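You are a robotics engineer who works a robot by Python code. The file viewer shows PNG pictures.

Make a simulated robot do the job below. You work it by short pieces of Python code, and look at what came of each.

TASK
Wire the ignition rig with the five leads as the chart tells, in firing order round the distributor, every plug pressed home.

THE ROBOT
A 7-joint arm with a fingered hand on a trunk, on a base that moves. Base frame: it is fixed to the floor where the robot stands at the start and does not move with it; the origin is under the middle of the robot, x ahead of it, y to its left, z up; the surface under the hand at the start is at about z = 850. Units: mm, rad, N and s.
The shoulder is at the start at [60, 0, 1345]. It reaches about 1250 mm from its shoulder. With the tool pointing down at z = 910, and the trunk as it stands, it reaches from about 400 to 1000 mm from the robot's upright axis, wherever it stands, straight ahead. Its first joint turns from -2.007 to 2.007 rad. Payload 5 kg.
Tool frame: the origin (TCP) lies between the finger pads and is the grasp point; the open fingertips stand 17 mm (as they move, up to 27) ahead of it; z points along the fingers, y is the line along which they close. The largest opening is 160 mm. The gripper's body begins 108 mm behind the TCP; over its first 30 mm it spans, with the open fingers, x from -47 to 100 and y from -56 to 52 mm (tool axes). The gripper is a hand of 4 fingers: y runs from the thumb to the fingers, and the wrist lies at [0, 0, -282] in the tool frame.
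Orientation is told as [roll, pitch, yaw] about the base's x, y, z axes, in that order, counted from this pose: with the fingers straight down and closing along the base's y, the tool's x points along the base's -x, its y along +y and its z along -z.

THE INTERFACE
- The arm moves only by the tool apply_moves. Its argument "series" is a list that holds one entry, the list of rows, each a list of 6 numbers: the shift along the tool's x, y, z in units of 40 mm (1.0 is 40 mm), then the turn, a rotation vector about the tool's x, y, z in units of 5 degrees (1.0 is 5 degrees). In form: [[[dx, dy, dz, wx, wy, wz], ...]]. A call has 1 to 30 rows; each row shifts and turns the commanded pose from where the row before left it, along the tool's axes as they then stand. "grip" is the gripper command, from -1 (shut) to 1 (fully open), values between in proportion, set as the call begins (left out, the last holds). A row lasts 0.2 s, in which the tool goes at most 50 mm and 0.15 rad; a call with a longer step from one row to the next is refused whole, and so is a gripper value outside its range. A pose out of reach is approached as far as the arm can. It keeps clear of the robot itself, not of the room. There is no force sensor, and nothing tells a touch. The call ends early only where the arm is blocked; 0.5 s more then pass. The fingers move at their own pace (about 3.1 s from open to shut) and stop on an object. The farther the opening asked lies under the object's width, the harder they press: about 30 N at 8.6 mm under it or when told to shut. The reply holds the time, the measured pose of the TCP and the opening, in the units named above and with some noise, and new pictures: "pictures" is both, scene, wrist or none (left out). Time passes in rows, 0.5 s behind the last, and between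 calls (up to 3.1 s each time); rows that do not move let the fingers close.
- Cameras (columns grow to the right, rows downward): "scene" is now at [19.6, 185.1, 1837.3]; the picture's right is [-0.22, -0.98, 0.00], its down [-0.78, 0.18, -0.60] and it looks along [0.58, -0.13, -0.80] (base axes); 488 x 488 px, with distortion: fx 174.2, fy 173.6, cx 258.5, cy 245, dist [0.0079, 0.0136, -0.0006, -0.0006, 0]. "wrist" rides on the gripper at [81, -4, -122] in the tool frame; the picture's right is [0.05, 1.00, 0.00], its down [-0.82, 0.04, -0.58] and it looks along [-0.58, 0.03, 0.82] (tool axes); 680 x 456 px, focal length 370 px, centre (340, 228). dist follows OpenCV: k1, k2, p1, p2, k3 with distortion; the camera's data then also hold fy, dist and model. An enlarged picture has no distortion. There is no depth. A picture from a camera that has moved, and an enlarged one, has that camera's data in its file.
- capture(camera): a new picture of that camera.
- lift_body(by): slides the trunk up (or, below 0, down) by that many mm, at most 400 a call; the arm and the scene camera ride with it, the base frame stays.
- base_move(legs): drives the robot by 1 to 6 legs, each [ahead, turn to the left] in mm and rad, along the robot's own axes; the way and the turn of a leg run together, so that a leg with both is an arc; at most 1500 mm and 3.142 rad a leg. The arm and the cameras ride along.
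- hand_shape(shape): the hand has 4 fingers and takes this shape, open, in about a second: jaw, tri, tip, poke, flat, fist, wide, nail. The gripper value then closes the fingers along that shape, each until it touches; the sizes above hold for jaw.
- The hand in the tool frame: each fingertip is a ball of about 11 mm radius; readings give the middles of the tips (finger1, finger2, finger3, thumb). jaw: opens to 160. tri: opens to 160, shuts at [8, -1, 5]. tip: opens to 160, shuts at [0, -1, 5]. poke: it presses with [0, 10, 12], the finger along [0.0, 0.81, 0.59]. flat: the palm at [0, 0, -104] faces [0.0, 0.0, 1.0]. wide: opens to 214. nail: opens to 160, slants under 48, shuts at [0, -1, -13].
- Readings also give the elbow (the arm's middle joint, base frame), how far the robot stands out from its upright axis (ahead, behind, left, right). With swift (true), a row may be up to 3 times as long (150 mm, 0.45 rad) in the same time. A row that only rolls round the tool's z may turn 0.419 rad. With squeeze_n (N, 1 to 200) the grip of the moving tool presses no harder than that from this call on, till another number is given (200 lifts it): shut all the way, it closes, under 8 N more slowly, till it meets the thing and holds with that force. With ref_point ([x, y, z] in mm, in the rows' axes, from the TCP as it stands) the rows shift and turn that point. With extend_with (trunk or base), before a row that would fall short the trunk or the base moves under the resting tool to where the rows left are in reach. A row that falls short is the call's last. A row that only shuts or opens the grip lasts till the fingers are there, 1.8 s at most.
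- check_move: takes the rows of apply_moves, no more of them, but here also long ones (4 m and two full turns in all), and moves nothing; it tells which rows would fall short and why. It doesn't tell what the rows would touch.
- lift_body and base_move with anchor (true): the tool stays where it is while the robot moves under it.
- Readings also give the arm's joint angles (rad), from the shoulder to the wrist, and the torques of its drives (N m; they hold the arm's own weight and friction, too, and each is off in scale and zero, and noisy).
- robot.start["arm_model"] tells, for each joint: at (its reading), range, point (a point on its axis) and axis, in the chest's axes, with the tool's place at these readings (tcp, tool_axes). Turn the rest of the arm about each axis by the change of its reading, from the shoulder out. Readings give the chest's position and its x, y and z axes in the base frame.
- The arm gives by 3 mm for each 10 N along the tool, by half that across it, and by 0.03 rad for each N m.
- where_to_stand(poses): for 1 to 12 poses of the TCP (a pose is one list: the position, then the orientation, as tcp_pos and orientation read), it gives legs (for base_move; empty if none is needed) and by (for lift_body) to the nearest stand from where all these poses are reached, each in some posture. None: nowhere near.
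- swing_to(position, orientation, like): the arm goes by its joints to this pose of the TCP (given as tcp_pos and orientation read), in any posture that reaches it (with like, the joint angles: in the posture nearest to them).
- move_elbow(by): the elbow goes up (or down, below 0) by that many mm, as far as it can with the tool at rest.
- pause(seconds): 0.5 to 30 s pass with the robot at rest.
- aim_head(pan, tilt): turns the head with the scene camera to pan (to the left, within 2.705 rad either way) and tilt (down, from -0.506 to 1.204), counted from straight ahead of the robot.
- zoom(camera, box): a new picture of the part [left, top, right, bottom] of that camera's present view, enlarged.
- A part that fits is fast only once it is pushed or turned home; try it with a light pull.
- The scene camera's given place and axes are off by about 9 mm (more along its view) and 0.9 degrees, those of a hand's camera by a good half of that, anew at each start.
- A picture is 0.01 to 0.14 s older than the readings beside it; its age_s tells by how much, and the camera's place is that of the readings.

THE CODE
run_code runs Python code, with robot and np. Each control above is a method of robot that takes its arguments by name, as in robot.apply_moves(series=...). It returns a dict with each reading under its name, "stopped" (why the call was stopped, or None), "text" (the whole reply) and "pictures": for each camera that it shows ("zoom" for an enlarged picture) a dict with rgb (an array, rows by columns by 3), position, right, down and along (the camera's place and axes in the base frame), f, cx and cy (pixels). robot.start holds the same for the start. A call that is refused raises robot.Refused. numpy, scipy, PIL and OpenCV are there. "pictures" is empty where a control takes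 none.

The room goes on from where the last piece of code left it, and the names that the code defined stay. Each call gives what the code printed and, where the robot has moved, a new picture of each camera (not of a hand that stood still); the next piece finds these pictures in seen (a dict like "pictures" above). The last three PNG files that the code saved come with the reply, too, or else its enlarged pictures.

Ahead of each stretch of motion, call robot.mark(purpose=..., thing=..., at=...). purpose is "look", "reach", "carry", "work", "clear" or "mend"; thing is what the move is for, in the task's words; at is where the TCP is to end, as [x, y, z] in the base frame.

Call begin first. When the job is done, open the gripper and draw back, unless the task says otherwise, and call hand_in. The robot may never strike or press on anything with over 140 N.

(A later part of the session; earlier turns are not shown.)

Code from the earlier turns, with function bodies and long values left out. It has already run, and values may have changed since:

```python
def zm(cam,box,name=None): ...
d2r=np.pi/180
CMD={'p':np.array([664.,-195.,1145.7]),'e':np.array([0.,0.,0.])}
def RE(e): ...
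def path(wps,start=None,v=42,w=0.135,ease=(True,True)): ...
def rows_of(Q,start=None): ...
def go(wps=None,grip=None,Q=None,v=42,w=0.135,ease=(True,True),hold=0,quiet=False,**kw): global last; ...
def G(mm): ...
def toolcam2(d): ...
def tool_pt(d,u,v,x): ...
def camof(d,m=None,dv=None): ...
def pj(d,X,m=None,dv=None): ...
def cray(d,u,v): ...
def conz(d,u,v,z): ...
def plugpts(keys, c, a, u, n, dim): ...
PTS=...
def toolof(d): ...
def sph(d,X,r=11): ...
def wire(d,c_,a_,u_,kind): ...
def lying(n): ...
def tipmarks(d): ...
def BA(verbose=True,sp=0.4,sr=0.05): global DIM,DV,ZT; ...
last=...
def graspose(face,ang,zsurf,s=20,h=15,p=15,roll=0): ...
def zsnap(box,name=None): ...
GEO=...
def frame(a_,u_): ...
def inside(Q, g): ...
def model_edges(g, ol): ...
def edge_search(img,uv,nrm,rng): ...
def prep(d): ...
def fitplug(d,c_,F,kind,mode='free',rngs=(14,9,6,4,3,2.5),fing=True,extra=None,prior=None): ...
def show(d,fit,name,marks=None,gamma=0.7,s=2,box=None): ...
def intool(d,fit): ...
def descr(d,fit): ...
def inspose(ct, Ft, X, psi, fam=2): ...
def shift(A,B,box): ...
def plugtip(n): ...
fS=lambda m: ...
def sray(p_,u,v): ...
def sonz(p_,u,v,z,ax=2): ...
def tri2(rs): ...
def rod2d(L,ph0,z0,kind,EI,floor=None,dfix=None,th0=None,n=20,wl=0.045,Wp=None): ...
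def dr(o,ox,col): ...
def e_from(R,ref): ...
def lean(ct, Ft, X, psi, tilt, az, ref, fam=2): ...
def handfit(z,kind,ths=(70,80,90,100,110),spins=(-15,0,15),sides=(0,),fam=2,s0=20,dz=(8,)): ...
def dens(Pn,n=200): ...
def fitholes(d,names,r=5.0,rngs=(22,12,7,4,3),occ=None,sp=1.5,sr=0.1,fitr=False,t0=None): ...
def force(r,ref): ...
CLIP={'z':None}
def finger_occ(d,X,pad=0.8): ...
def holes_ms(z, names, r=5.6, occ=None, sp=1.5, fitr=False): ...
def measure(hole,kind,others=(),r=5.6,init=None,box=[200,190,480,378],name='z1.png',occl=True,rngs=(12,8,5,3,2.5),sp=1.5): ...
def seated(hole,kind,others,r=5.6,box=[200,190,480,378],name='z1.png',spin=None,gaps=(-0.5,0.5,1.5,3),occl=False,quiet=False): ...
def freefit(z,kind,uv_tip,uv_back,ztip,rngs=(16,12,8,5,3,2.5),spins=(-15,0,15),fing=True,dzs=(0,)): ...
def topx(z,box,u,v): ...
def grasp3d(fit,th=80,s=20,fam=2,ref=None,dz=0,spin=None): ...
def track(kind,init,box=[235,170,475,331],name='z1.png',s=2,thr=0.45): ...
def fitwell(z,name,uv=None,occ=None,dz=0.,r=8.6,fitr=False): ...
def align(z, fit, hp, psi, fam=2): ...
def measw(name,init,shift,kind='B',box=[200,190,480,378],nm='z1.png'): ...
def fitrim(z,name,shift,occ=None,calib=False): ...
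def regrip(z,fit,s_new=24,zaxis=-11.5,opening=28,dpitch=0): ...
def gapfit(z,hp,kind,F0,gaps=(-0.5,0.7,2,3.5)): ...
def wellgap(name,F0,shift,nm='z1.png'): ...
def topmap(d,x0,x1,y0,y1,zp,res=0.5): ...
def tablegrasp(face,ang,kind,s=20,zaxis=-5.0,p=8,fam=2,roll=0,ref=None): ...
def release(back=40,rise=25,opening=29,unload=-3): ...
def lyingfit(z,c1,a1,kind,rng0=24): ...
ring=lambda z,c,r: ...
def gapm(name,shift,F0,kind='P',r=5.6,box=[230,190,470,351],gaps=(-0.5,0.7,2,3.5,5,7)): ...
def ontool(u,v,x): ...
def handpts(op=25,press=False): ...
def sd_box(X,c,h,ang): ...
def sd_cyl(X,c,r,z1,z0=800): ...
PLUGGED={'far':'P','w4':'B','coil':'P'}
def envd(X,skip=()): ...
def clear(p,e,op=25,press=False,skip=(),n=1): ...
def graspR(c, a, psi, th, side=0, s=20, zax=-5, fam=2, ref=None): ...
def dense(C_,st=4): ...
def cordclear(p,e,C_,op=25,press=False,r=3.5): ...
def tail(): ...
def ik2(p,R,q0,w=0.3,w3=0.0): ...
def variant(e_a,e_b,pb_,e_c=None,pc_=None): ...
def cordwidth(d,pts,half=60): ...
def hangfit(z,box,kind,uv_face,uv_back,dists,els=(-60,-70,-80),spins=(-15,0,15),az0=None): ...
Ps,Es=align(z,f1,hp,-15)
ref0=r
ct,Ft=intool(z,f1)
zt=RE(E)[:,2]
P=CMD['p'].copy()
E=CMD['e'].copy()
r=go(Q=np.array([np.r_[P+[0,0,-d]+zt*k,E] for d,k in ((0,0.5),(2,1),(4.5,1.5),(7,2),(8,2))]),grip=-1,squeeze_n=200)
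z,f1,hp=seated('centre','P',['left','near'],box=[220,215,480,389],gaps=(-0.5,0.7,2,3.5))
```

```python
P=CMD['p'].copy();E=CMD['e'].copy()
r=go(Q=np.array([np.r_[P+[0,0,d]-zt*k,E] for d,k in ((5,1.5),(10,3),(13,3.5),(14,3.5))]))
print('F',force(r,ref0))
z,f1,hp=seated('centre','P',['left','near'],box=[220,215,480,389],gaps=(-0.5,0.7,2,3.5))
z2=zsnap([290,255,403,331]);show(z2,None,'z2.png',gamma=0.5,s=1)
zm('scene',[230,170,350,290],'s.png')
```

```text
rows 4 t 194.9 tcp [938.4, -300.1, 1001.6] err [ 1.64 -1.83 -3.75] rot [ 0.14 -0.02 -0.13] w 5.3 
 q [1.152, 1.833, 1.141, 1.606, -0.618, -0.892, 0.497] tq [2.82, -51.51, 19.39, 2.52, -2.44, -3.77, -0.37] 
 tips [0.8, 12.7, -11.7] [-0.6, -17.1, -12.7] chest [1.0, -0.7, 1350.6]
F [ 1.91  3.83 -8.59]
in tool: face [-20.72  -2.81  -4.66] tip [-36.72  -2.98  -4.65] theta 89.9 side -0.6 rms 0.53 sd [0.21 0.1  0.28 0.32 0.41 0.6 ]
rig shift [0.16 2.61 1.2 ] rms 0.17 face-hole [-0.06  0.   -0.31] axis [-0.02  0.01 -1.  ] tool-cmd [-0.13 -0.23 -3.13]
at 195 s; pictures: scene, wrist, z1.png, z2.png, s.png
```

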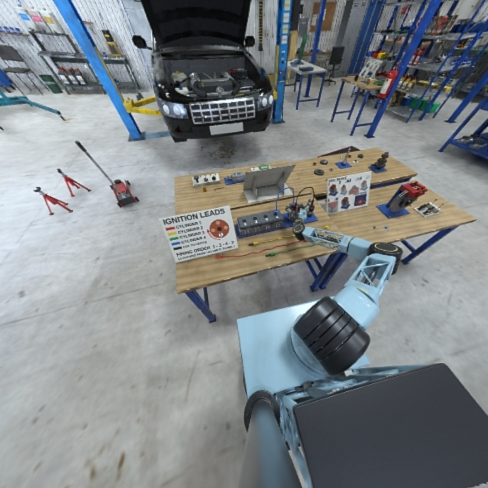

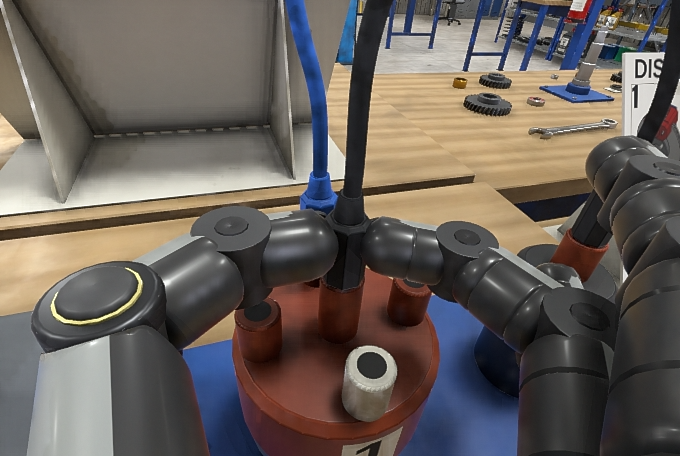

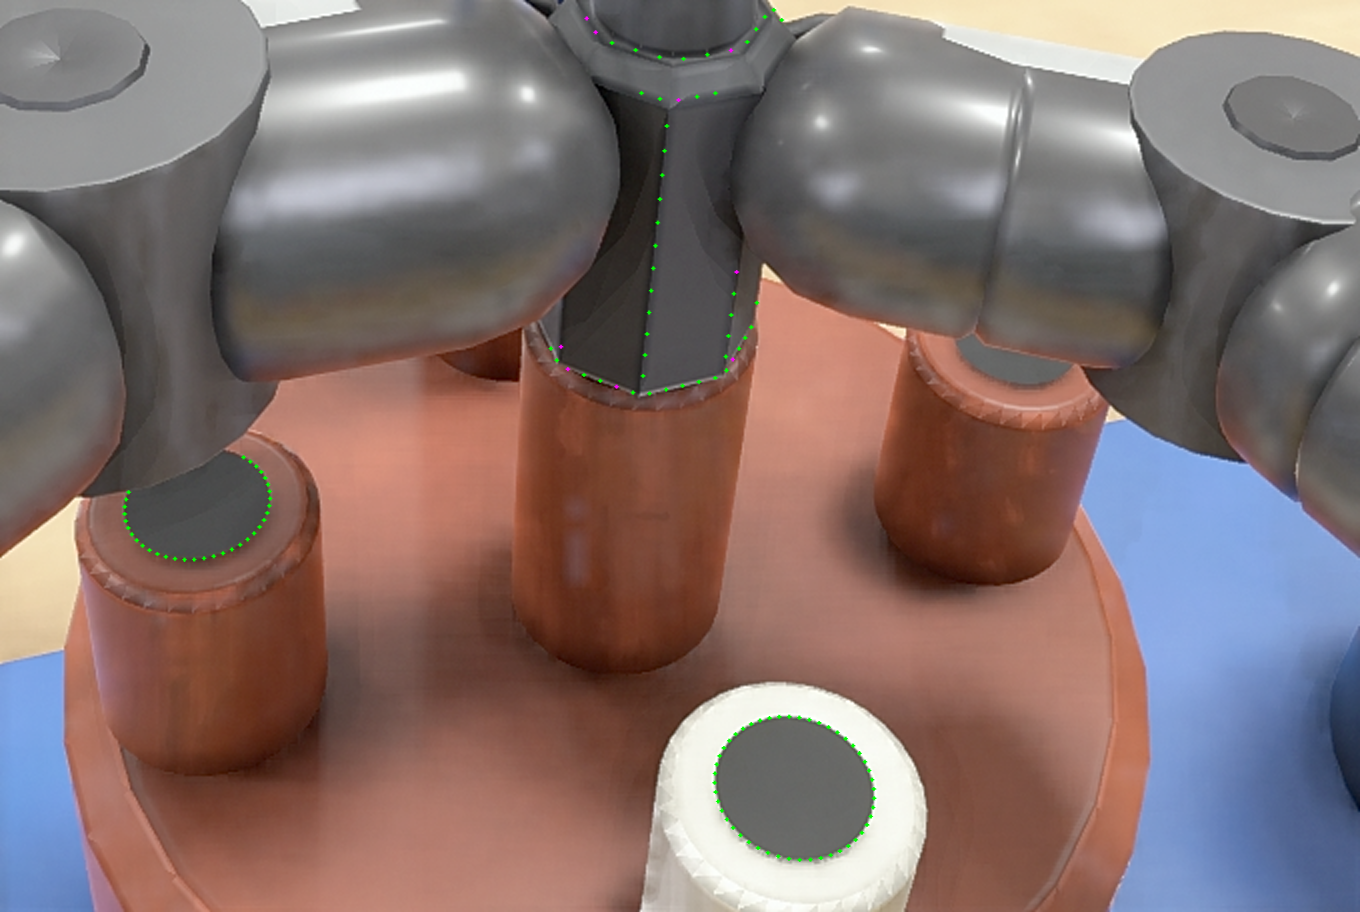

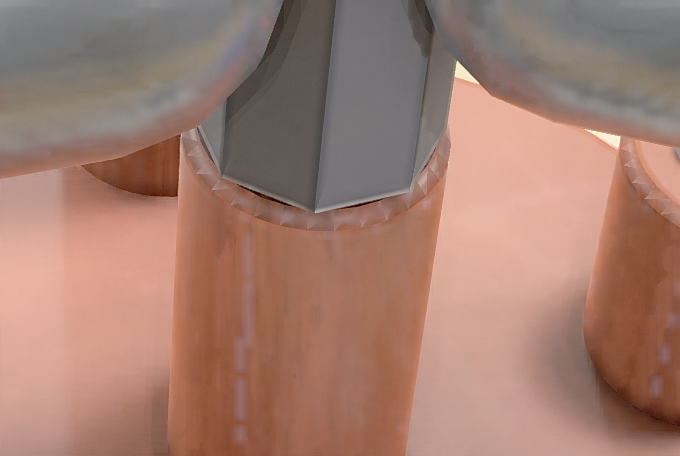

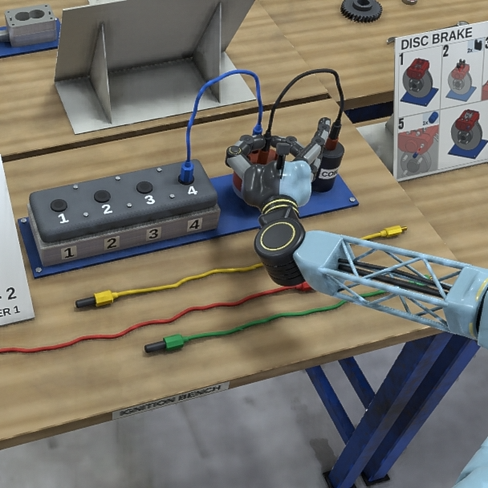

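```python
z3=zsnap([540,205,653,281]);show(z3,None,'z3.png',gamma=0.5,s=1)
PLUGGED['centre']='P'
def ins(name,kind,psi,fam,th=88,s=21,zax=-3):
    sg=-1 if fam==2 else 1;a_=np.array([sg*np.sin(th*d2r),0,np.cos(th*d2r)]);F_=frame(a_,np.array([0,0,-1.]));c_=np.array([0,-2.5,zax])+a_*s
    return inspose(c_,F_,np.array(PTS[name]),psi,fam)
def table(name,kind,fam,psis,ths=(80,92)):
    op=(6,22) if kind=='P' else (13,28)
    for th in ths:
      for psi in psis:
        p_,e_=ins(name,kind,psi,fam,th);p2,_=ins(name,kind,psi,fam,th,s=23,zax=-11)
        f=lambda L:[x for x in L if not(x[1] in (name,'plug_'+name) and x[2] in('th0','f20'))][:2]
        print(name,'fam',fam,'th',th,'psi',psi,'press',f(clear(p_,e_,op[0],True,n=5)),'open',f(clear(p_,e_,op[1],False,n=5))[0],'deep',f(clear(p2,e_,op[0]+5,True,n=5))[0])
table('w3','B',2,(-55,-45,-35));PLUGGED['w3']='B'
table('left','P',2,(-40,-30,-20));PLUGGED['left']='P'
table('w2','B',2,(-55,-45,-35));PLUGGED['w2']='B'
table('right','P',1,(20,25,30));PLUGGED['right']='P'
table('w1','B',1,(0,8,16,24));PLUGGED['w1']='B'
table('near','P',2,(-10,0,10));table('near','P',1,(0,10))
for k in ('w3','left','w2','right','w1'): del PLUGGED[k]
```

```text
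w3 fam 2 th 80 psi -55 press [(0.3, 'engine', 'palm0'), (26.7, 'chart', 'palm1')] open (0.3, 'engine', 'palm0') deep (-1.0, 'engine', 'palm0')
w3 fam 2 th 80 psi -45 press [(11.2, 'engine', 'palm0'), (25.0, 'block', 'sp-300')] open (11.2, 'engine', 'palm0') deep (8.2, 'engine', 'palm0')
w3 fam 2 th 80 psi -35 press [(2.5, 'engine', 'sp-300'), (19.3, 'block', 'sp-300')] open (13.4, 'engine', 'th0') deep (-3.7, 'engine', 'sp-300')
w3 fam 2 th 92 psi -55 press [(-21.1, 'engine', 'palm0'), (1.4, 'chart', 'palm1')] open (-21.1, 'engine', 'palm0') deep (-22.8, 'engine', 'palm0')
w3 fam 2 th 92 psi -45 press [(-4.6, 'engine', 'palm0'), (13.8, 'block', 'palm0')] open (-4.6, 'engine', 'palm0') deep (-8.4, 'engine', 'palm0')
w3 fam 2 th 92 psi -35 press [(-2.5, 'engine', 'sp-300'), (19.3, 'block', 'sp-300')] open (4.7, 'engine', 'th2') deep (-8.8, 'engine', 'sp-300')
left fam 2 th 80 psi -40 press [(7.8, 'plug_w4', 'th2'), (11.8, 'near', 'f20')] open (5.7, 'plug_w4', 'th2') deep (6.8, 'plug_centre', 'f20')
left fam 2 th 80 psi -30 press [(10.3, 'plug_centre', 'f20'), (11.1, 'centre', 'f20')] open (8.2, 'plug_w4', 'th1') deep (2.5, 'plug_centre', 'f20')
left fam 2 th 80 psi -20 press [(5.2, 'plug_centre', 'f20'), (6.8, 'centre', 'f20')] open (4.8, 'plug_centre', 'f20') deep (-2.4, 'plug_centre', 'f20')
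left fam 2 th 92 psi -40 press [(3.3, 'plug_w4', 'th2'), (9.1, 'near', 'f20')] open (1.6, 'plug_w4', 'th2') deep (6.8, 'plug_centre', 'f20')
left fam 2 th 92 psi -30 press [(6.7, 'plug_w4', 'th1'), (8.2, 'near', 'f21')] open (4.1, 'plug_w4', 'th1') deep (2.6, 'plug_centre', 'f20')
left fam 2 th 92 psi -20 press [(5.3, 'plug_centre', 'f20'), (5.6, 'centre', 'f20')] open (5.0, 'plug_centre', 'f20') deep (-2.3, 'plug_centre', 'f20')
w2 fam 2 th 80 psi -55 press [(-18.1, 'chart', 'palm1'), (0.1, 'engine', 'palm0')] open (-18.1, 'chart', 'palm1') deep (-17.6, 'chart', 'palm1')
w2 fam 2 th 80 psi -45 press [(10.7, 'chart', 'palm1'), (10.9, 'engine', 'palm0')] open (10.7, 'chart', 'palm1') deep (8.0, 'engine', 'palm0')
w2 fam 2 th 80 psi -35 press [(2.1, 'engine', 'sp-300'), (19.2, 'block', 'sp-300')] open (13.4, 'engine', 'th0') deep (-4.1, 'engine', 'sp-300')
w2 fam 2 th 92 psi -55 press [(-36.3, 'chart', 'palm1'), (-21.4, 'engine', 'palm0')] open (-36.3, 'chart', 'palm1') deep (-32.1, 'chart', 'palm1')
w2 fam 2 th 92 psi -45 press [(-6.1, 'chart', 'palm1'), (-4.9, 'engine', 'palm0')] open (-6.1, 'chart', 'palm1') deep (-8.7, 'engine', 'palm0')
w2 fam 2 th 92 psi -35 press [(-2.9, 'engine', 'sp-300'), (19.2, 'block', 'sp-300')] open (4.7, 'engine', 'th2') deep (-9.2, 'engine', 'sp-300')
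right fam 1 th 80 psi 20 press [(1.5, 'plug_centre', 'f20'), (4.0, 'centre', 'f20')] open (1.4, 'plug_centre', 'f20') deep (-6.2, 'plug_centre', 'f20')
right fam 1 th 80 psi 25 press [(4.3, 'plug_centre', 'f20'), (6.1, 'centre', 'f20')] open (3.9, 'plug_centre', 'f20') deep (-3.3, 'plug_centre', 'f20')
right fam 1 th 80 psi 30 press [(4.4, 'plug_coil', 'th1'), (7.0, 'plug_centre', 'f20')] open (1.2, 'plug_coil', 'th1') deep (-0.7, 'plug_centre', 'f20')
right fam 1 th 92 psi 20 press [(1.6, 'plug_centre', 'f20'), (2.5, 'centre', 'f20')] open (1.5, 'plug_centre', 'f20') deep (-6.2, 'plug_centre', 'f20')
right fam 1 th 92 psi 25 press [(4.4, 'plug_centre', 'f20'), (4.8, 'centre', 'f20')] open (4.1, 'plug_centre', 'f20') deep (-3.3, 'plug_centre', 'f20')
right fam 1 th 92 psi 30 press [(4.5, 'plug_coil', 'th1'), (6.6, 'coil', 'th1')] open (1.4, 'plug_coil', 'th1') deep (-0.7, 'plug_centre', 'f20')
w1 fam 1 th 80 psi 0 press [(3.3, 'chart', 'sp-301'), (13.0, 'engine', 'th0')] open (-9.8, 'chart', 'sp-301') deep (7.3, 'chart', 'sp-301')
w1 fam 1 th 80 psi 8 press [(5.6, 'chart', 'sp-301'), (11.0, 'plug_w2', 'th1')] open (-10.9, 'chart', 'sp-301') deep (5.2, 'plug_w2', 'th1')
w1 fam 1 th 80 psi 16 press [(3.0, 'plug_w2', 'th1'), (5.5, 'chart', 'sp-301')] open (-11.1, 'chart', 'sp-301') deep (-2.8, 'plug_w2', 'th1')
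w1 fam 1 th 80 psi 24 press [(-5.9, 'plug_w2', 'th1'), (4.1, 'chart', 'sp-300')] open (-14.8, 'chart', 'sp-300') deep (-11.6, 'plug_w2', 'th1')
w1 fam 1 th 92 psi 0 press [(3.1, 'chart', 'sp-301'), (6.7, 'engine', 'th1')] open (-9.9, 'chart', 'sp-301') deep (6.6, 'chart', 'sp-301')
w1 fam 1 th 92 psi 8 press [(5.2, 'chart', 'sp-301'), (6.0, 'engine', 'th1')] open (-11.2, 'chart', 'sp-301') deep (5.4, 'plug_w2', 'th1')
w1 fam 1 th 92 psi 16 press [(3.3, 'plug_w2', 'th1'), (5.3, 'chart', 'sp-301')] open (-12.5, 'chart', 'sp-301') deep (-2.5, 'plug_w2', 'th1')
w1 fam 1 th 92 psi 24 press [(-5.6, 'plug_w2', 'th1'), (3.5, 'chart', 'sp-300')] open (-14.5, 'chart', 'sp-300') deep (-11.6, 'plug_w2', 'th1')
near fam 2 th 80 psi -10 press [(20.0, 'plug_left', 'th0'), (23.9, 'centre', 'th0')] open (20.0, 'plug_left', 'th0') deep (12.5, 'plug_left', 'th0')
near fam 2 th 80 psi 0 press [(15.7, 'coilb', 'sp-300'), (25.8, 'centre', 'th0')] open (21.2, 'coilb', 'sp-300') deep (10.7, 'coilb', 'sp-300')
near fam 2 th 80 psi 10 press [(6.7, 'coilb', 'sp-300'), (23.2, 'plug_right', 'f20')] open (2.7, 'coilb', 'sp-300') deep (4.9, 'coilb', 'sp-300')
near fam 2 th 92 psi -10 press [(20.3, 'plug_left', 'th0'), (23.4, 'centre', 'th0')] open (20.2, 'plug_left', 'th0') deep (12.6, 'plug_left', 'th0')
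near fam 2 th 92 psi 0 press [(11.8, 'coilb', 'sp-300'), (25.4, 'centre', 'th0')] open (14.5, 'coilb', 'sp-300') deep (8.5, 'coilb', 'sp-300')
near fam 2 th 92 psi 10 press [(5.4, 'coilb', 'sp-300'), (23.4, 'plug_right', 'f20')] open (-2.4, 'coilb', 'sp-300') deep (5.8, 'coilb', 'sp-300')
near fam 1 th 80 psi 0 press [(4.0, 'engine', 'sp300'), (25.3, 'plug_left', 'f20')] open (6.2, 'engine', 'sp300') deep (4.7, 'engine', 'sp300')
near fam 1 th 80 psi 10 press [(4.0, 'engine', 'sp300'), (24.2, 'plug_right', 'th0')] open (15.5, 'engine', 'sp300') deep (4.3, 'engine', 'sp300')
near fam 1 th 92 psi 0 press [(5.0, 'engine', 'sp300'), (25.4, 'plug_left', 'f20')] open (2.5, 'engine', 'sp300') deep (7.3, 'engine', 'sp300')
near fam 1 th 92 psi 10 press [(4.7, 'engine', 'sp300'), (24.5, 'plug_right', 'th0')] open (9.0, 'engine', 'sp300') deep (6.7, 'engine', 'sp300')
at 195 s; pictures: z3.png
```

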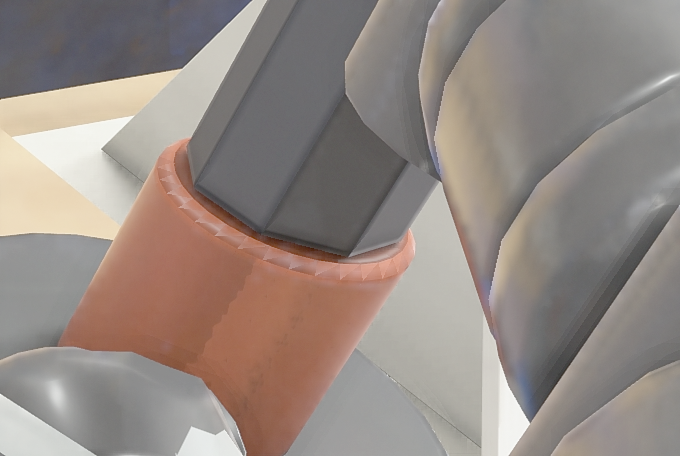

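```python
S1=zm('scene',[295,215,345,265],'s.png')
P=CMD['p'].copy();E=CMD['e'].copy();zt=RE(E)[:,2]
gp,ge=tablegrasp((663,-533),-87,'P',s=20,zaxis=-5,p=6,fam=2,roll=6,ref=-90);print(gp,ge)
st={'p':P+[0,0,-3.5],'e':E}
W=[(P-zt*14+[0,0,0],E),(P-zt*65+[0,0,14],E+[3,-5,0]),(np.array([770,-370,1020.]),np.array([-160,52,2.])),(np.array([685,-490,960.]),np.array([-105,8,5.])),(gp+[0,0,48],ge)]
Q=np.vstack([[np.r_[st['p'],E]]*2,path(W,start=st,v=42,w=0.135)])
print(len(Q),[clear(q[:3],q[3:],28,skip=('centre',))[0] for q in Q],robot.check_move(series=[rows_of(Q)])['text'][:200])
```

```text
[ 664.78 -513.4   853.73] [-87.  -6.   6.]
23 [14.5, 14.5, 21.9, 37.1, 57.6, 75.6, 88.3, 102.6, 113.1, 114.5, 115.8, 116.6, 117.1, 117.6, 118.1, 116.5, 111.7, 107.8, 105.6, 96.7, 75.3, 58.2, 49.6] every row is in reach
fingertips at the last pose, as now bent (base frame): [[759.0, -480.0, 905.0], [677.0, -513.0, 915.0], [761.0, -540.0, 911.0], [646.0, -514.0, 913.0]]
at 195 s; pictures: scene, wrist, s.png
```

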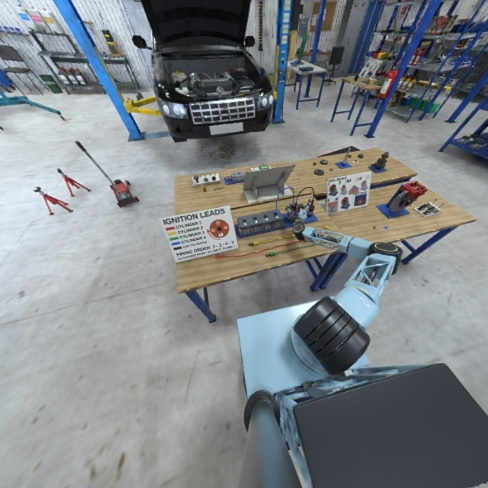

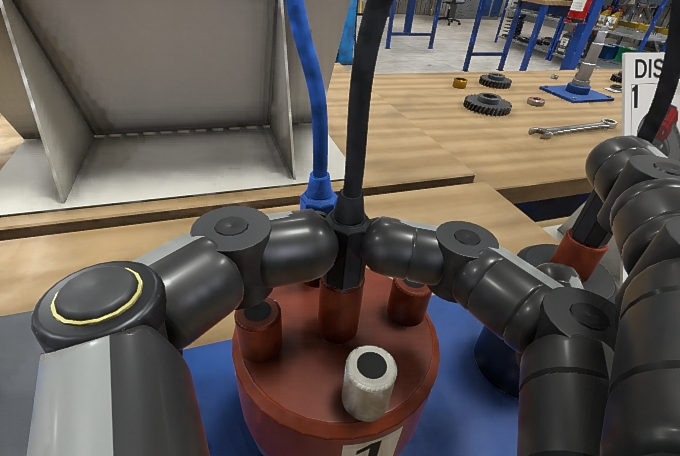

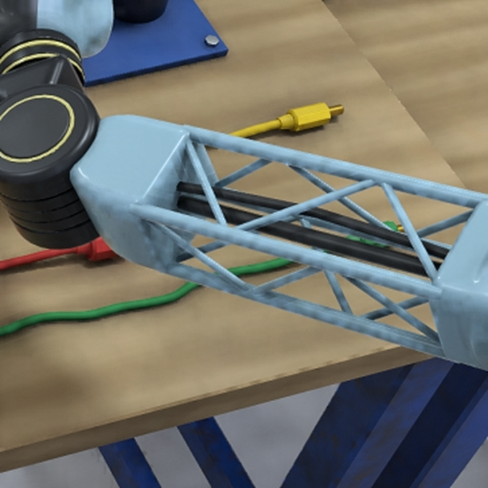

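```python
robot.mark(purpose='clear',thing='black lead plug in the centre tower',at=[float(x) for x in Q[5][:3]])
r=go(Q=Q[:6],grip=G(28),quiet=True) if False else None
robot.mark(purpose='reach',thing='green lead, plug for the distributor',at=[float(x) for x in gp])
r=go(Q=Q,grip=G(28))
box=[235,110,475,271];z=zsnap(box)
a0=np.array([np.cos(-87*d2r),np.sin(-87*d2r),0]);c0=np.array([663,-533,ZT+8.3]);print(pj(z,c0))
show(z,None,'z1.png',s=1,marks=[pj(z,c0)])
```

```text
rows 23 t 199.8 tcp [665.6, -513.3, 903.2] err [0.82 0.1  1.47] rot [0.17 0.2  0.18] w 28.3 
 q [1.086, 1.199, 0.604, 1.466, -1.011, 0.646, -0.072] tq [-0.17, -52.37, 7.77, -10.01, -0.23, -0.56, -0.16] 
 tips [0.5, 25.3, -12.2] [0.1, -27.0, -13.6] chest [-0.2, -0.2, 1347.9]
[281.96 266.46]
at 200 s; pictures: scene, wrist, z1.png
```

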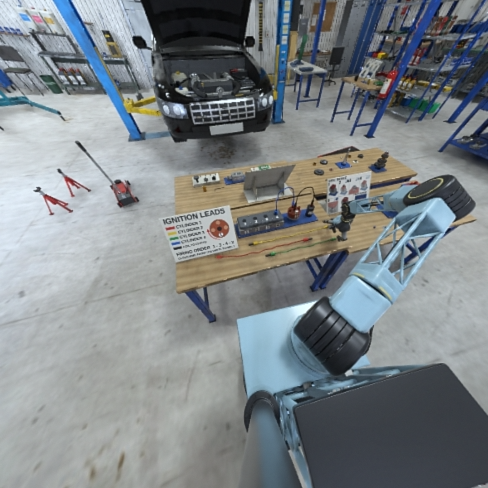

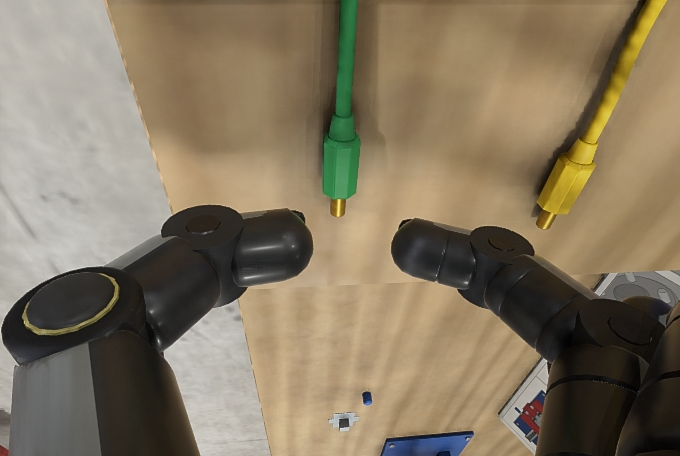

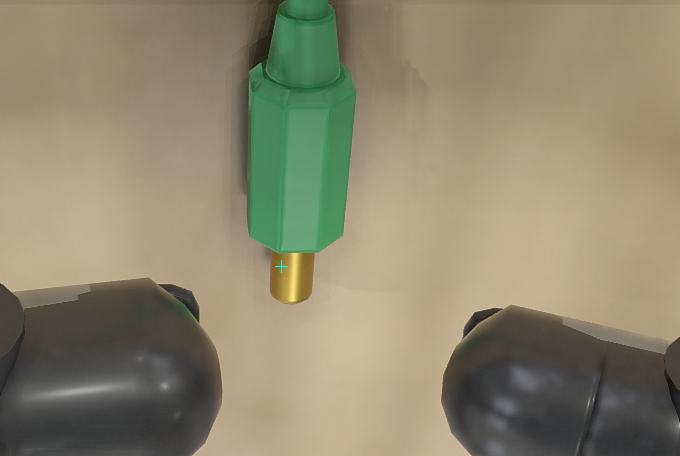

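```python
c1=conz(z,295,243,ZT+8.3);f1=lyingfit(z,c1,a0,'P');show(z,f1,'z1.png',s=1)
by=[480,120,660,241];zy=zsnap(by);cy=conz(zy,*topx(zy,by,553,207),ZT+8.3);fy=lyingfit(zy,cy,a0,'P');show(zy,fy,'z2.png',s=1)
YPIN=(fy['c'].copy(),fy['az'])
```

```text
face [ 664.41 -524.17  857.9 ] az -86.6 el 0.9 rms 0.34 sd [0.06 0.27 0.35 0.29 0.55 0.09] tool-cmd [-0.2   0.94 -0.52]
face [ 786.55 -529.37  858.81] az -86.9 el 0.3 rms 0.17 sd [0.21 0.18 0.22 0.15 0.31 0.13] tool-cmd [-0.2   0.94 -0.52]
at 200 s; pictures: z1.png, z2.png
```

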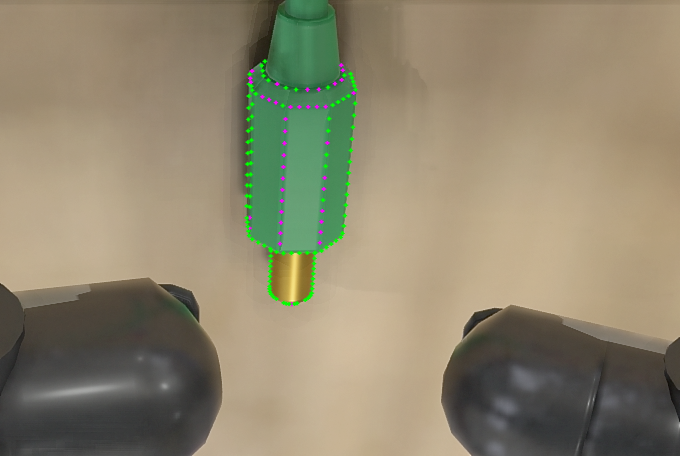

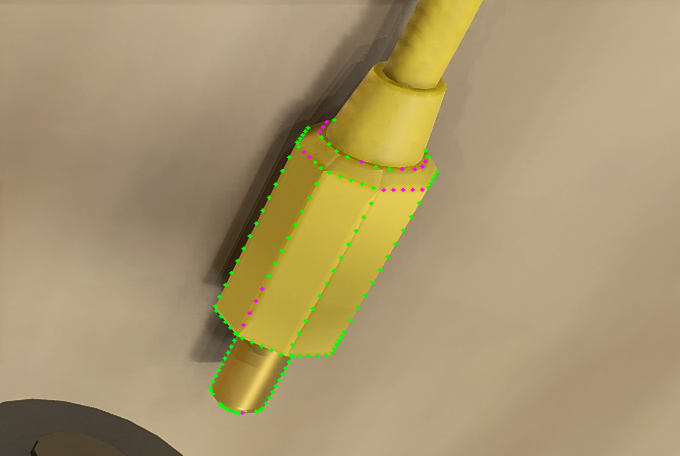

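```python
gp,ge=tablegrasp(f1['c'][:2],f1['az'],'P',s=21,zaxis=-4.3,p=6,fam=2,roll=6,ref=-90);print(gp,ge)
robot.mark(purpose='reach',thing='green lead, plug for the distributor',at=[float(x) for x in gp])
ref0=last
r=go([(gp+[0,0,20],ge),(gp,ge)],v=16);print('F',force(r,ref0),r['fingertips'])
z=zsnap([235,170,475,331]);f2=fitplug(z,f1['c'],f1['F'],'P',rngs=(18,12,8,5,3,2.5));descr(z,f2);ct,Ft=intool(z,f2);t_=ct[0]/Ft[0,2];print('s',t_,'axis at pinch',ct-Ft[:,2]*t_);show(z,f2,'z1.png',marks=tipmarks(z),s=1)
```

```text
[ 665.92 -503.49  854.42] [-86.6  -6.    6. ]
rows 5 t 201.1 tcp [667.2, -504.1, 853.8] err [ 1.28 -0.61 -0.62] rot [ 0.13 -0.15  0.15] w 28.3 
 q [1.058, 1.262, 0.569, 1.445, -1.058, 0.592, -0.031] tq [-0.49, -53.38, 7.55, -9.68, -0.21, -0.56, -0.14] 
 tips [0.5, 25.3, -12.2] [0.1, -27.0, -13.6] chest [-0.5, -0.5, 1348.4]
F [ 0.42 -0.51 -1.05] [[29.5, 124.0, -14.1], [0.5, 25.3, -12.2], [-30.3, 124.8, -14.9], [0.1, -27.0, -13.6]]
in tool: face [-20.86  -3.35  -1.78] tip [-36.79  -3.4   -0.21] theta 84.4 side -0.2 rms 0.28 sd [0.04 0.18 0.15 0.18 0.35 0.07]
s 20.96457597562739 axis at pinch [ 0.   -3.29 -3.84]
at 201 s; pictures: scene, wrist, z1.png
```

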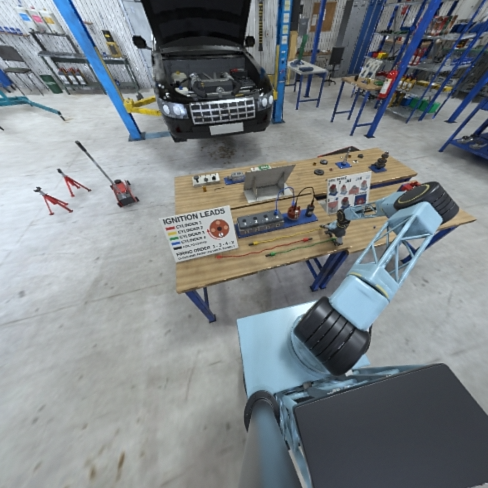

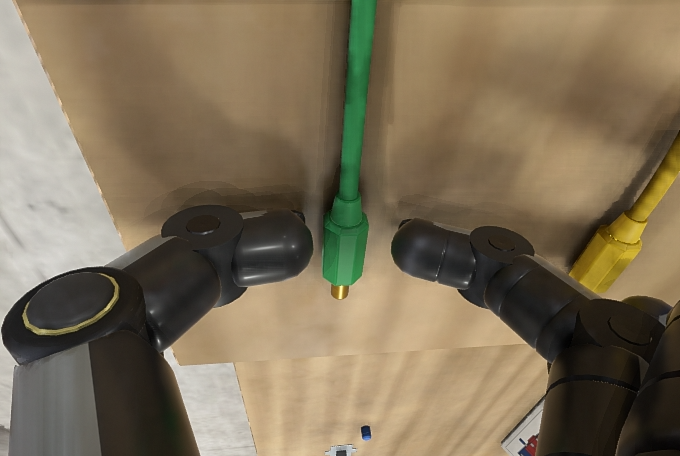

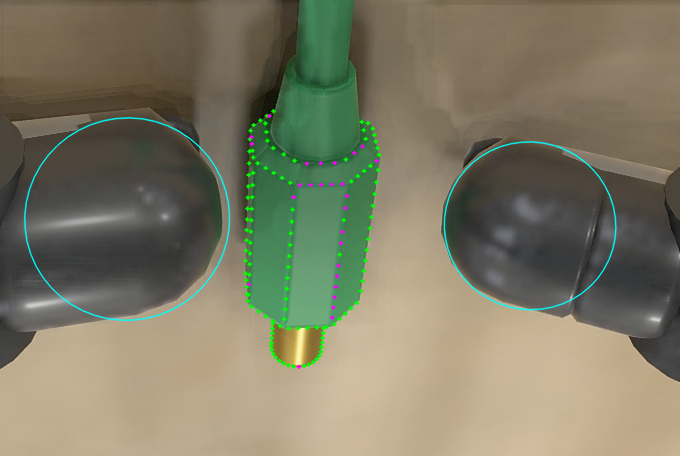

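```python
robot.mark(purpose='carry',thing='green lead, plug for the left tower',at=[932,-261,1024])
P=CMD['p'].copy();E=CMD['e'].copy()
Q=np.vstack([[np.r_[P,E]]*5,[np.r_[P+[0,0.25*d,d],E] for d in (3,9,18,30,42,50)]])
r=go(Q=Q,grip=-1,squeeze_n=8)
z,f1=track('P',(ct+[0,0.5,1.5],Ft),s=1)
```

```text
rows 11 t 204.8 tcp [667.4, -491.3, 904.9] err [ 1.48 -0.31  0.48] rot [0.11 0.19 0.06] w 8.0 
 q [1.066, 1.175, 0.595, 1.513, -1.03, 0.625, -0.021] tq [-0.74, -50.97, 7.9, -10.64, -0.12, -0.46, -0.15] 
 tips [-0.4, 14.2, -10.5] [0.6, -19.0, -14.1] chest [-0.3, -0.5, 1347.8]
in tool: face [-20.94  -2.81  -2.91] tip [-36.93  -2.93  -2.32] theta 87.9 side -0.4 rms 0.38 sd [0.05 0.22 0.18 0.21 0.53 0.09]
 pinch at s=21.0 axis z=-3.7 width 8.0
at 205 s; pictures: scene, wrist, z1.png
```

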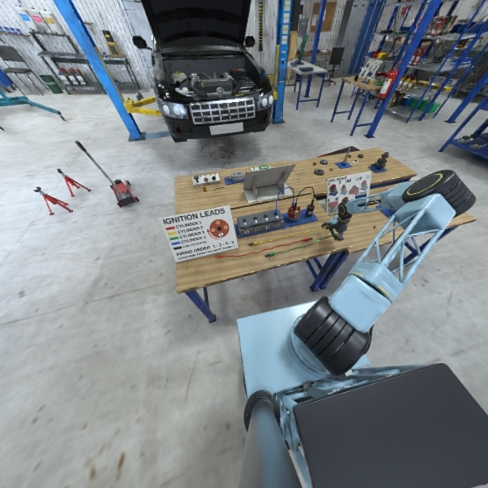

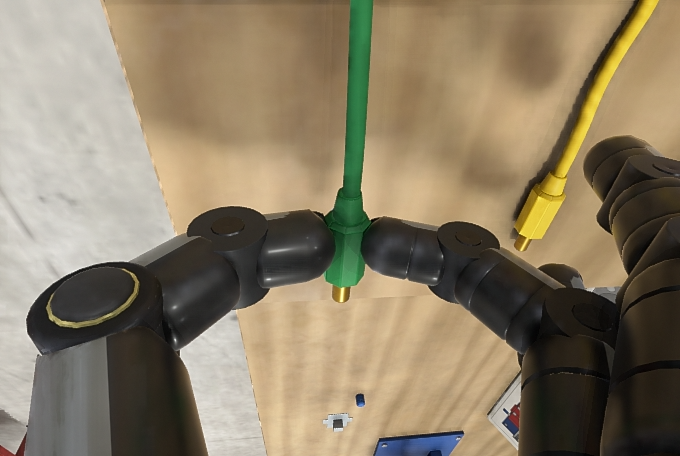

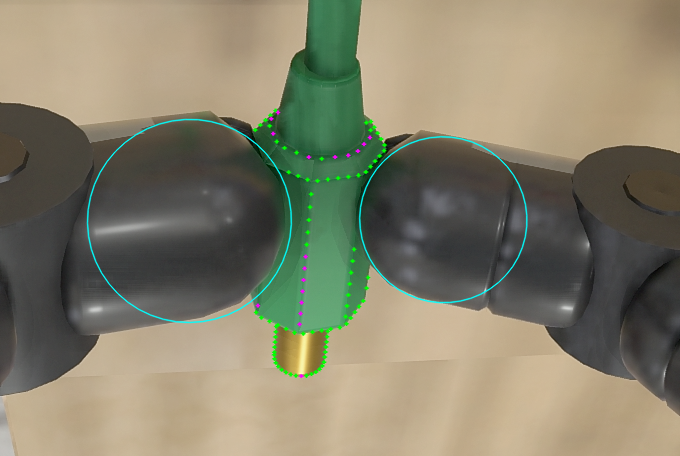

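```python
ct,Ft=intool(z,f1);lf=np.array(PTS['left'])+[0.5,2,0.5]
W=[];ref=CMD['e'].copy()
for X,psi,tilt,az in [((700,-430,985),75,70,97),((775,-330,1060),28,40,105),((862,-252,1045),-20,12,120),(lf+[0,0,33],-30,0,120)]:
    p_,e_=lean(ct,Ft,np.array(X,float),psi,tilt,az,ref);ref=e_;W.append((p_,e_));print(p_,e_)
Q=path(W,v=40,w=0.13);print(len(Q),[clear(q[:3],q[3:],5,True) for q in Q[-7:]],robot.check_move(series=[rows_of(Q)])['text'][:200])
Qx=np.vstack([Q,[Q[-1]-[0,0,35,0,0,0]]]);print(robot.check_move(series=[rows_of(Qx)])['text'][:200])
```

```text
[ 701.33 -409.28  989.85] [-90.44  19.15  20.77]
[ 775.93 -317.28 1077.09] [-148.13   77.12   39.2 ]
[ 862.34 -251.92 1066.32] [-200.69   97.13    8.1 ]
[ 932.5  -263.33 1023.04] [-210.     87.87    0.43]
24 [(110.9, 'plug_centre', 'f20'), (102.4, 'plug_centre', 'f20'), (91.4, 'plug_centre', 'f20'), (69.4, 'plug_w4', 'th1'), (34.2, 'plug_w4', 'th1'), (14.4, 'plug_w4', 'th1'), (10.1, 'plug_w4', 'th1')] every row is in reach
fingertips at the last pose, as now bent (base frame): [[890.0, -349.0, 1054.0], [917.0, -270.0, 1024.0], [888.0, -348.0, 994.0], [930.0, -241.0, 1024.0]]
every row is in reach
fingertips at the last pose, as now bent (base frame): [[890.0, -349.0, 1019.0], [917.0, -270.0, 989.0], [888.0, -348.0, 959.0], [930.0, -241.0, 989.0]]
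at 205 s; pictures: scene, wrist
```

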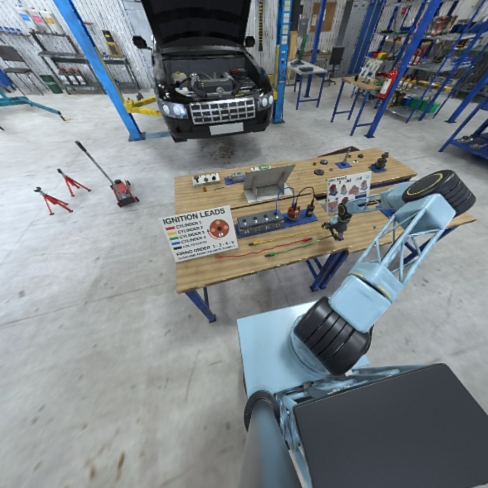

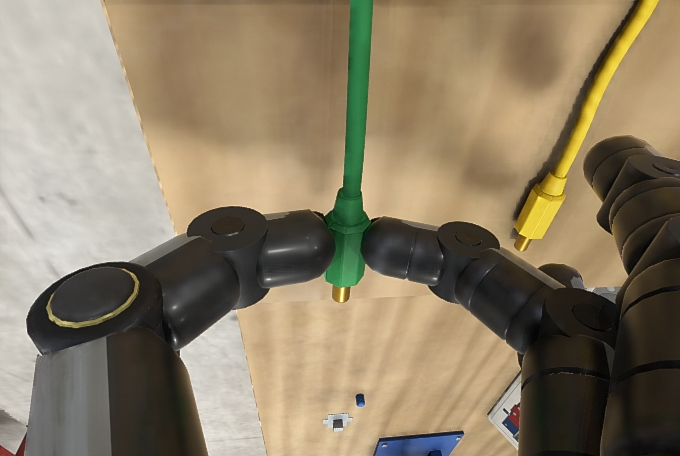

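```python
W=[];ref=CMD['e'].copy()
for X,psi,tilt,az in [((700,-430,985),72,68,92),((778,-330,1050),25,36,82),((866,-250,1035),-20,9,60),(lf+[0,0,33],-30,0,60)]:
    p_,e_=lean(ct,Ft,np.array(X,float),psi,tilt,az,ref);ref=e_;W.append((p_,e_));print(p_,e_)
Q=path(W,v=40,w=0.13);Qx=np.vstack([Q,[Q[-1]-[0,0,35,0,0,0]]]);c=robot.check_move(series=[rows_of(Qx)]);print(len(Q),min(clear(q[:3],q[3:],5,True) for q in Q),c['text'][:200])
if 'every row' in c['text']:
    r=go(Q=Q,grip=-1,squeeze_n=22)
    z,f1=track('P',(ct,Ft),s=1);ct,Ft=intool(z,f1)
    z,f1,hp=measure('left','P',['near'],init=(ct,Ft),box=[240,190,540,391])
    zm('scene',[230,170,350,290],'s.png')
```

```text
[ 703.05 -409.6   990.43] [-95.35  21.    18.66]
[ 784.18 -318.68 1066.98] [-149.06   66.19   29.93]
[ 870.2  -250.91 1055.89] [-199.87   86.29    9.29]
[ 932.5  -263.33 1023.04] [-210.     87.87    0.43]
23 (10.1, 'plug_w4', 'th1') every row is in reach
fingertips at the last pose, as now bent (base frame): [[890.0, -349.0, 1019.0], [917.0, -270.0, 989.0], [887.0, -348.0, 959.0], [930.0, -241.0, 989.0]]
rows 23 t 210.3 tcp [932.5, -265.6, 1024.2] err [-0.   -2.27  1.16] rot [ 0.18 -0.4   0.29] w 5.2 
 q [1.018, 1.833, 1.183, 1.655, -0.387, -1.272, 0.354] tq [0.06, -44.84, 14.29, 3.67, -1.49, -1.19, -0.25] 
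 tips [-0.4, 14.2, -10.5] [0.5, -17.9, -13.0] chest [0.1, 0.2, 1348.5]
in tool: face [-20.51  -2.52  -2.93] tip [-36.49  -2.71  -2.2 ] theta 87.4 side -0.7 rms 0.23 sd [0.18 0.12 0.23 0.16 0.22 0.48]
 pinch at s=20.5 axis z=-3.9 width 5.2
in tool: face [-20.38  -2.5   -3.05] tip [-36.37  -2.76  -2.41] theta 87.7 side -0.9 rms 0.45 sd [0.28 0.19 0.35 0.24 0.3  0.66]
rig shift [ 0.31  3.49 -0.19  0.   -0.   -0.  ] rms 0.15 | tip-hole [-0.63 -2.42 19.31] face-hole [-0.84 -2.55 35.31] axis [ 0.01  0.01 -1.  ] tool-cmd [-0.88 -0.9   1.06]
at 210 s; pictures: scene, wrist, z1.png, s.png
```

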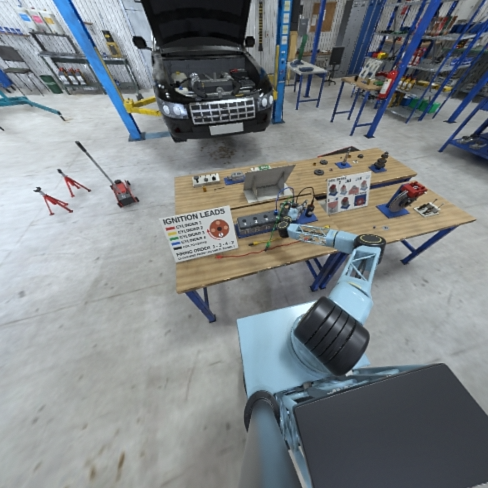

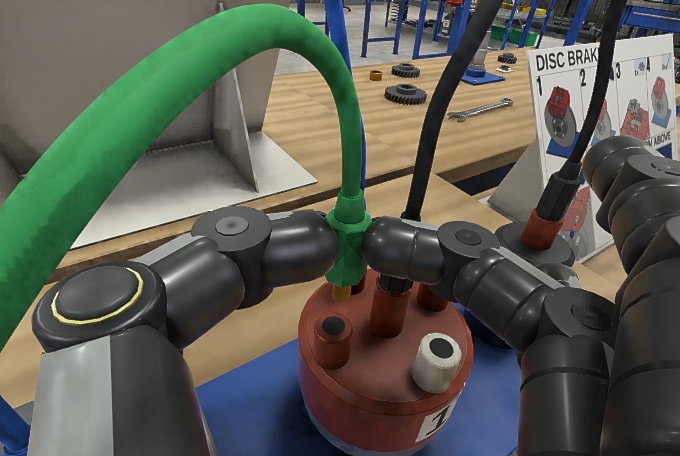

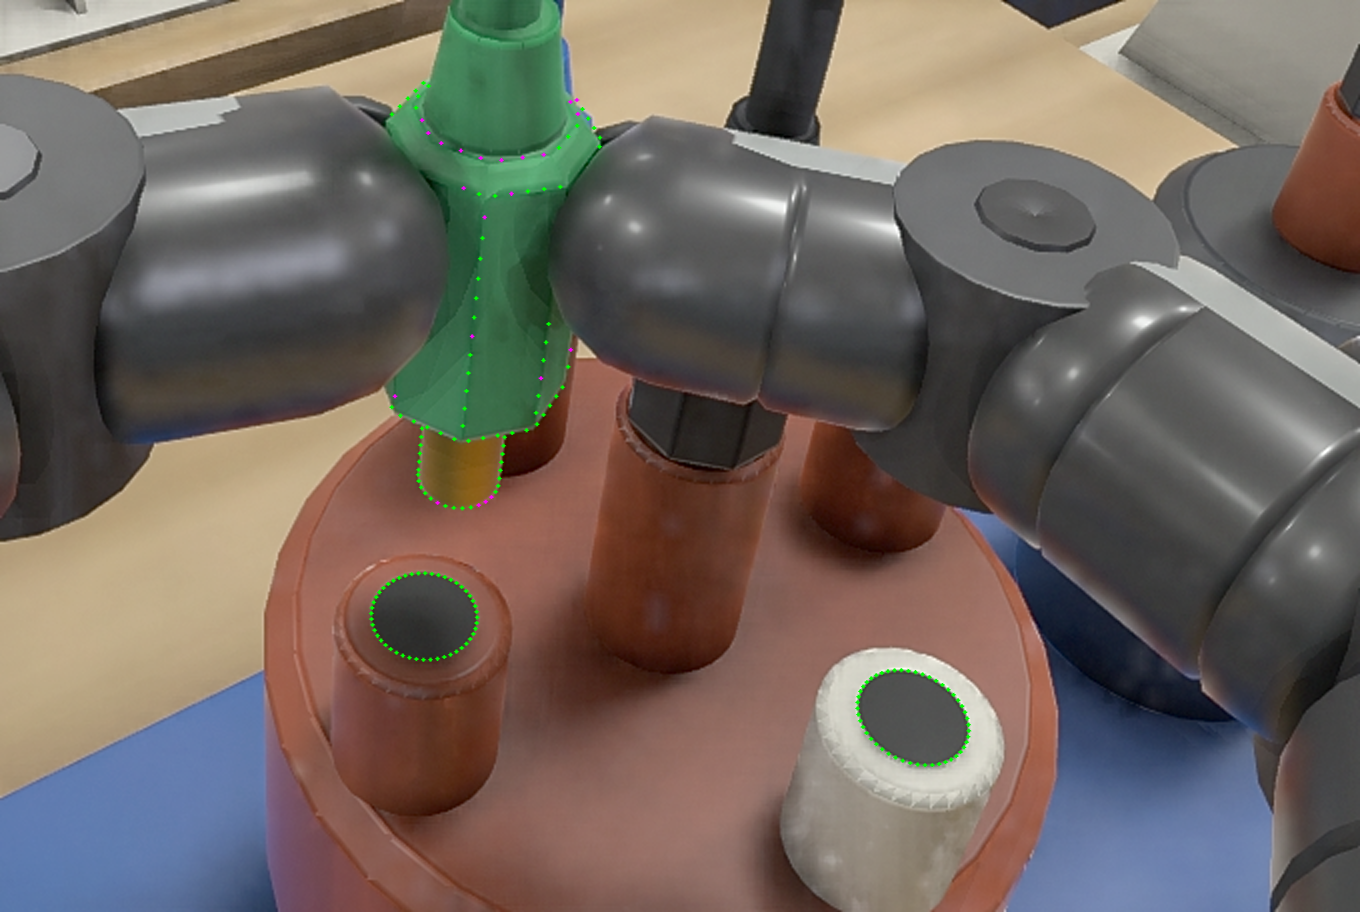

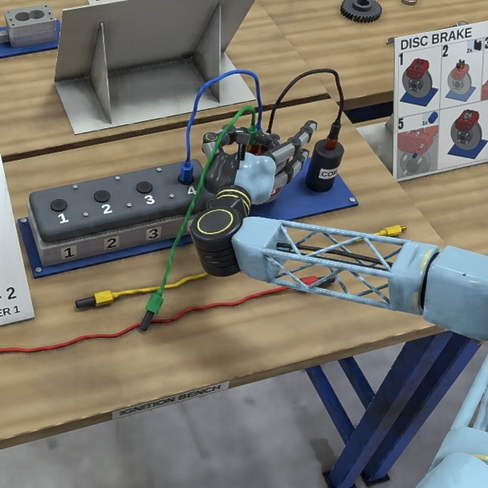

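```python
Ps,Es=align(z,f1,hp,-30);print(Ps,Es);ct,Ft=intool(z,f1)
r=go([(Ps+[0,0,27],Es),(Ps+[0,0,19],Es)],v=10,ease=(False,True));ref0=r
def measure2(hole,kind,others,t0,init,box=[240,190,540,391],r=5.6,occl=True):
    z=zsnap(box);p,R=toolof(z);f0=dict(c=p+R@init[0],F=R@init[1],kind=kind)
    h=fitholes(z,[hole]*occl+list(others),r=r,occ=f0,rngs=(12,8,5,4,3),t0=t0,sp=1.5,sr=0.02);hp=PTS[hole]+h['x'][:3]
    CLIP['z']=hp[2]+0.5
    try: f1=fitplug(z,f0['c'],f0['F'],kind,rngs=(10,7,5,3,2.5))
    finally: CLIP['z']=None
    descr(z,f1);print('rig shift',h['x'][:3],'rms %.2f'%h['rms'],'| tip-hole',f1['tip']-hp,'face-hole',f1['c']-hp,'axis',np.round(f1['F'][:,2],3),'tool-cmd',p-CMD['p'])
    show(z,[f1,h],'z1.png',marks=[ring(z,np.r_[f1['tip'][:2],hp[2]],GEO[kind]['r'])]);return z,f1,hp
z,f1,hp=measure2('left','P',['near'],hp-PTS['left'],(ct,Ft),box=[250,200,510,374])
```

```text
[ 933.59 -260.62  987.74] [-210.23   87.45    1.21]
rows 3 t 211.5 tcp [934.3, -261.5, 1007.8] err [ 0.71 -0.88  1.06] rot [0.33 0.1  0.02] w 5.2 
 q [0.998, 1.845, 1.173, 1.63, -0.38, -1.279, 0.349] tq [-0.35, -44.35, 13.67, 3.46, -1.53, -1.0, -0.21] 
 tips [-0.4, 14.2, -10.5] [0.5, -17.9, -13.0] chest [0.1, 0.3, 1348.6]
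in tool: face [-21.36  -2.47  -2.02] tip [-37.35  -2.71  -1.66] theta 88.7 side -0.9 rms 0.38 sd [0.2  0.15 0.25 0.17 0.22 0.53]
rig shift [-0.57  2.44  0.4 ] rms 0.40 | tip-hole [ 3.09 -0.12  1.3 ] face-hole [ 3.46 -0.3  17.29] axis [-0.02  0.01 -1.  ] tool-cmd [ 1.02 -1.78  0.93]
at 211 s; pictures: scene, wrist, z1.png
```

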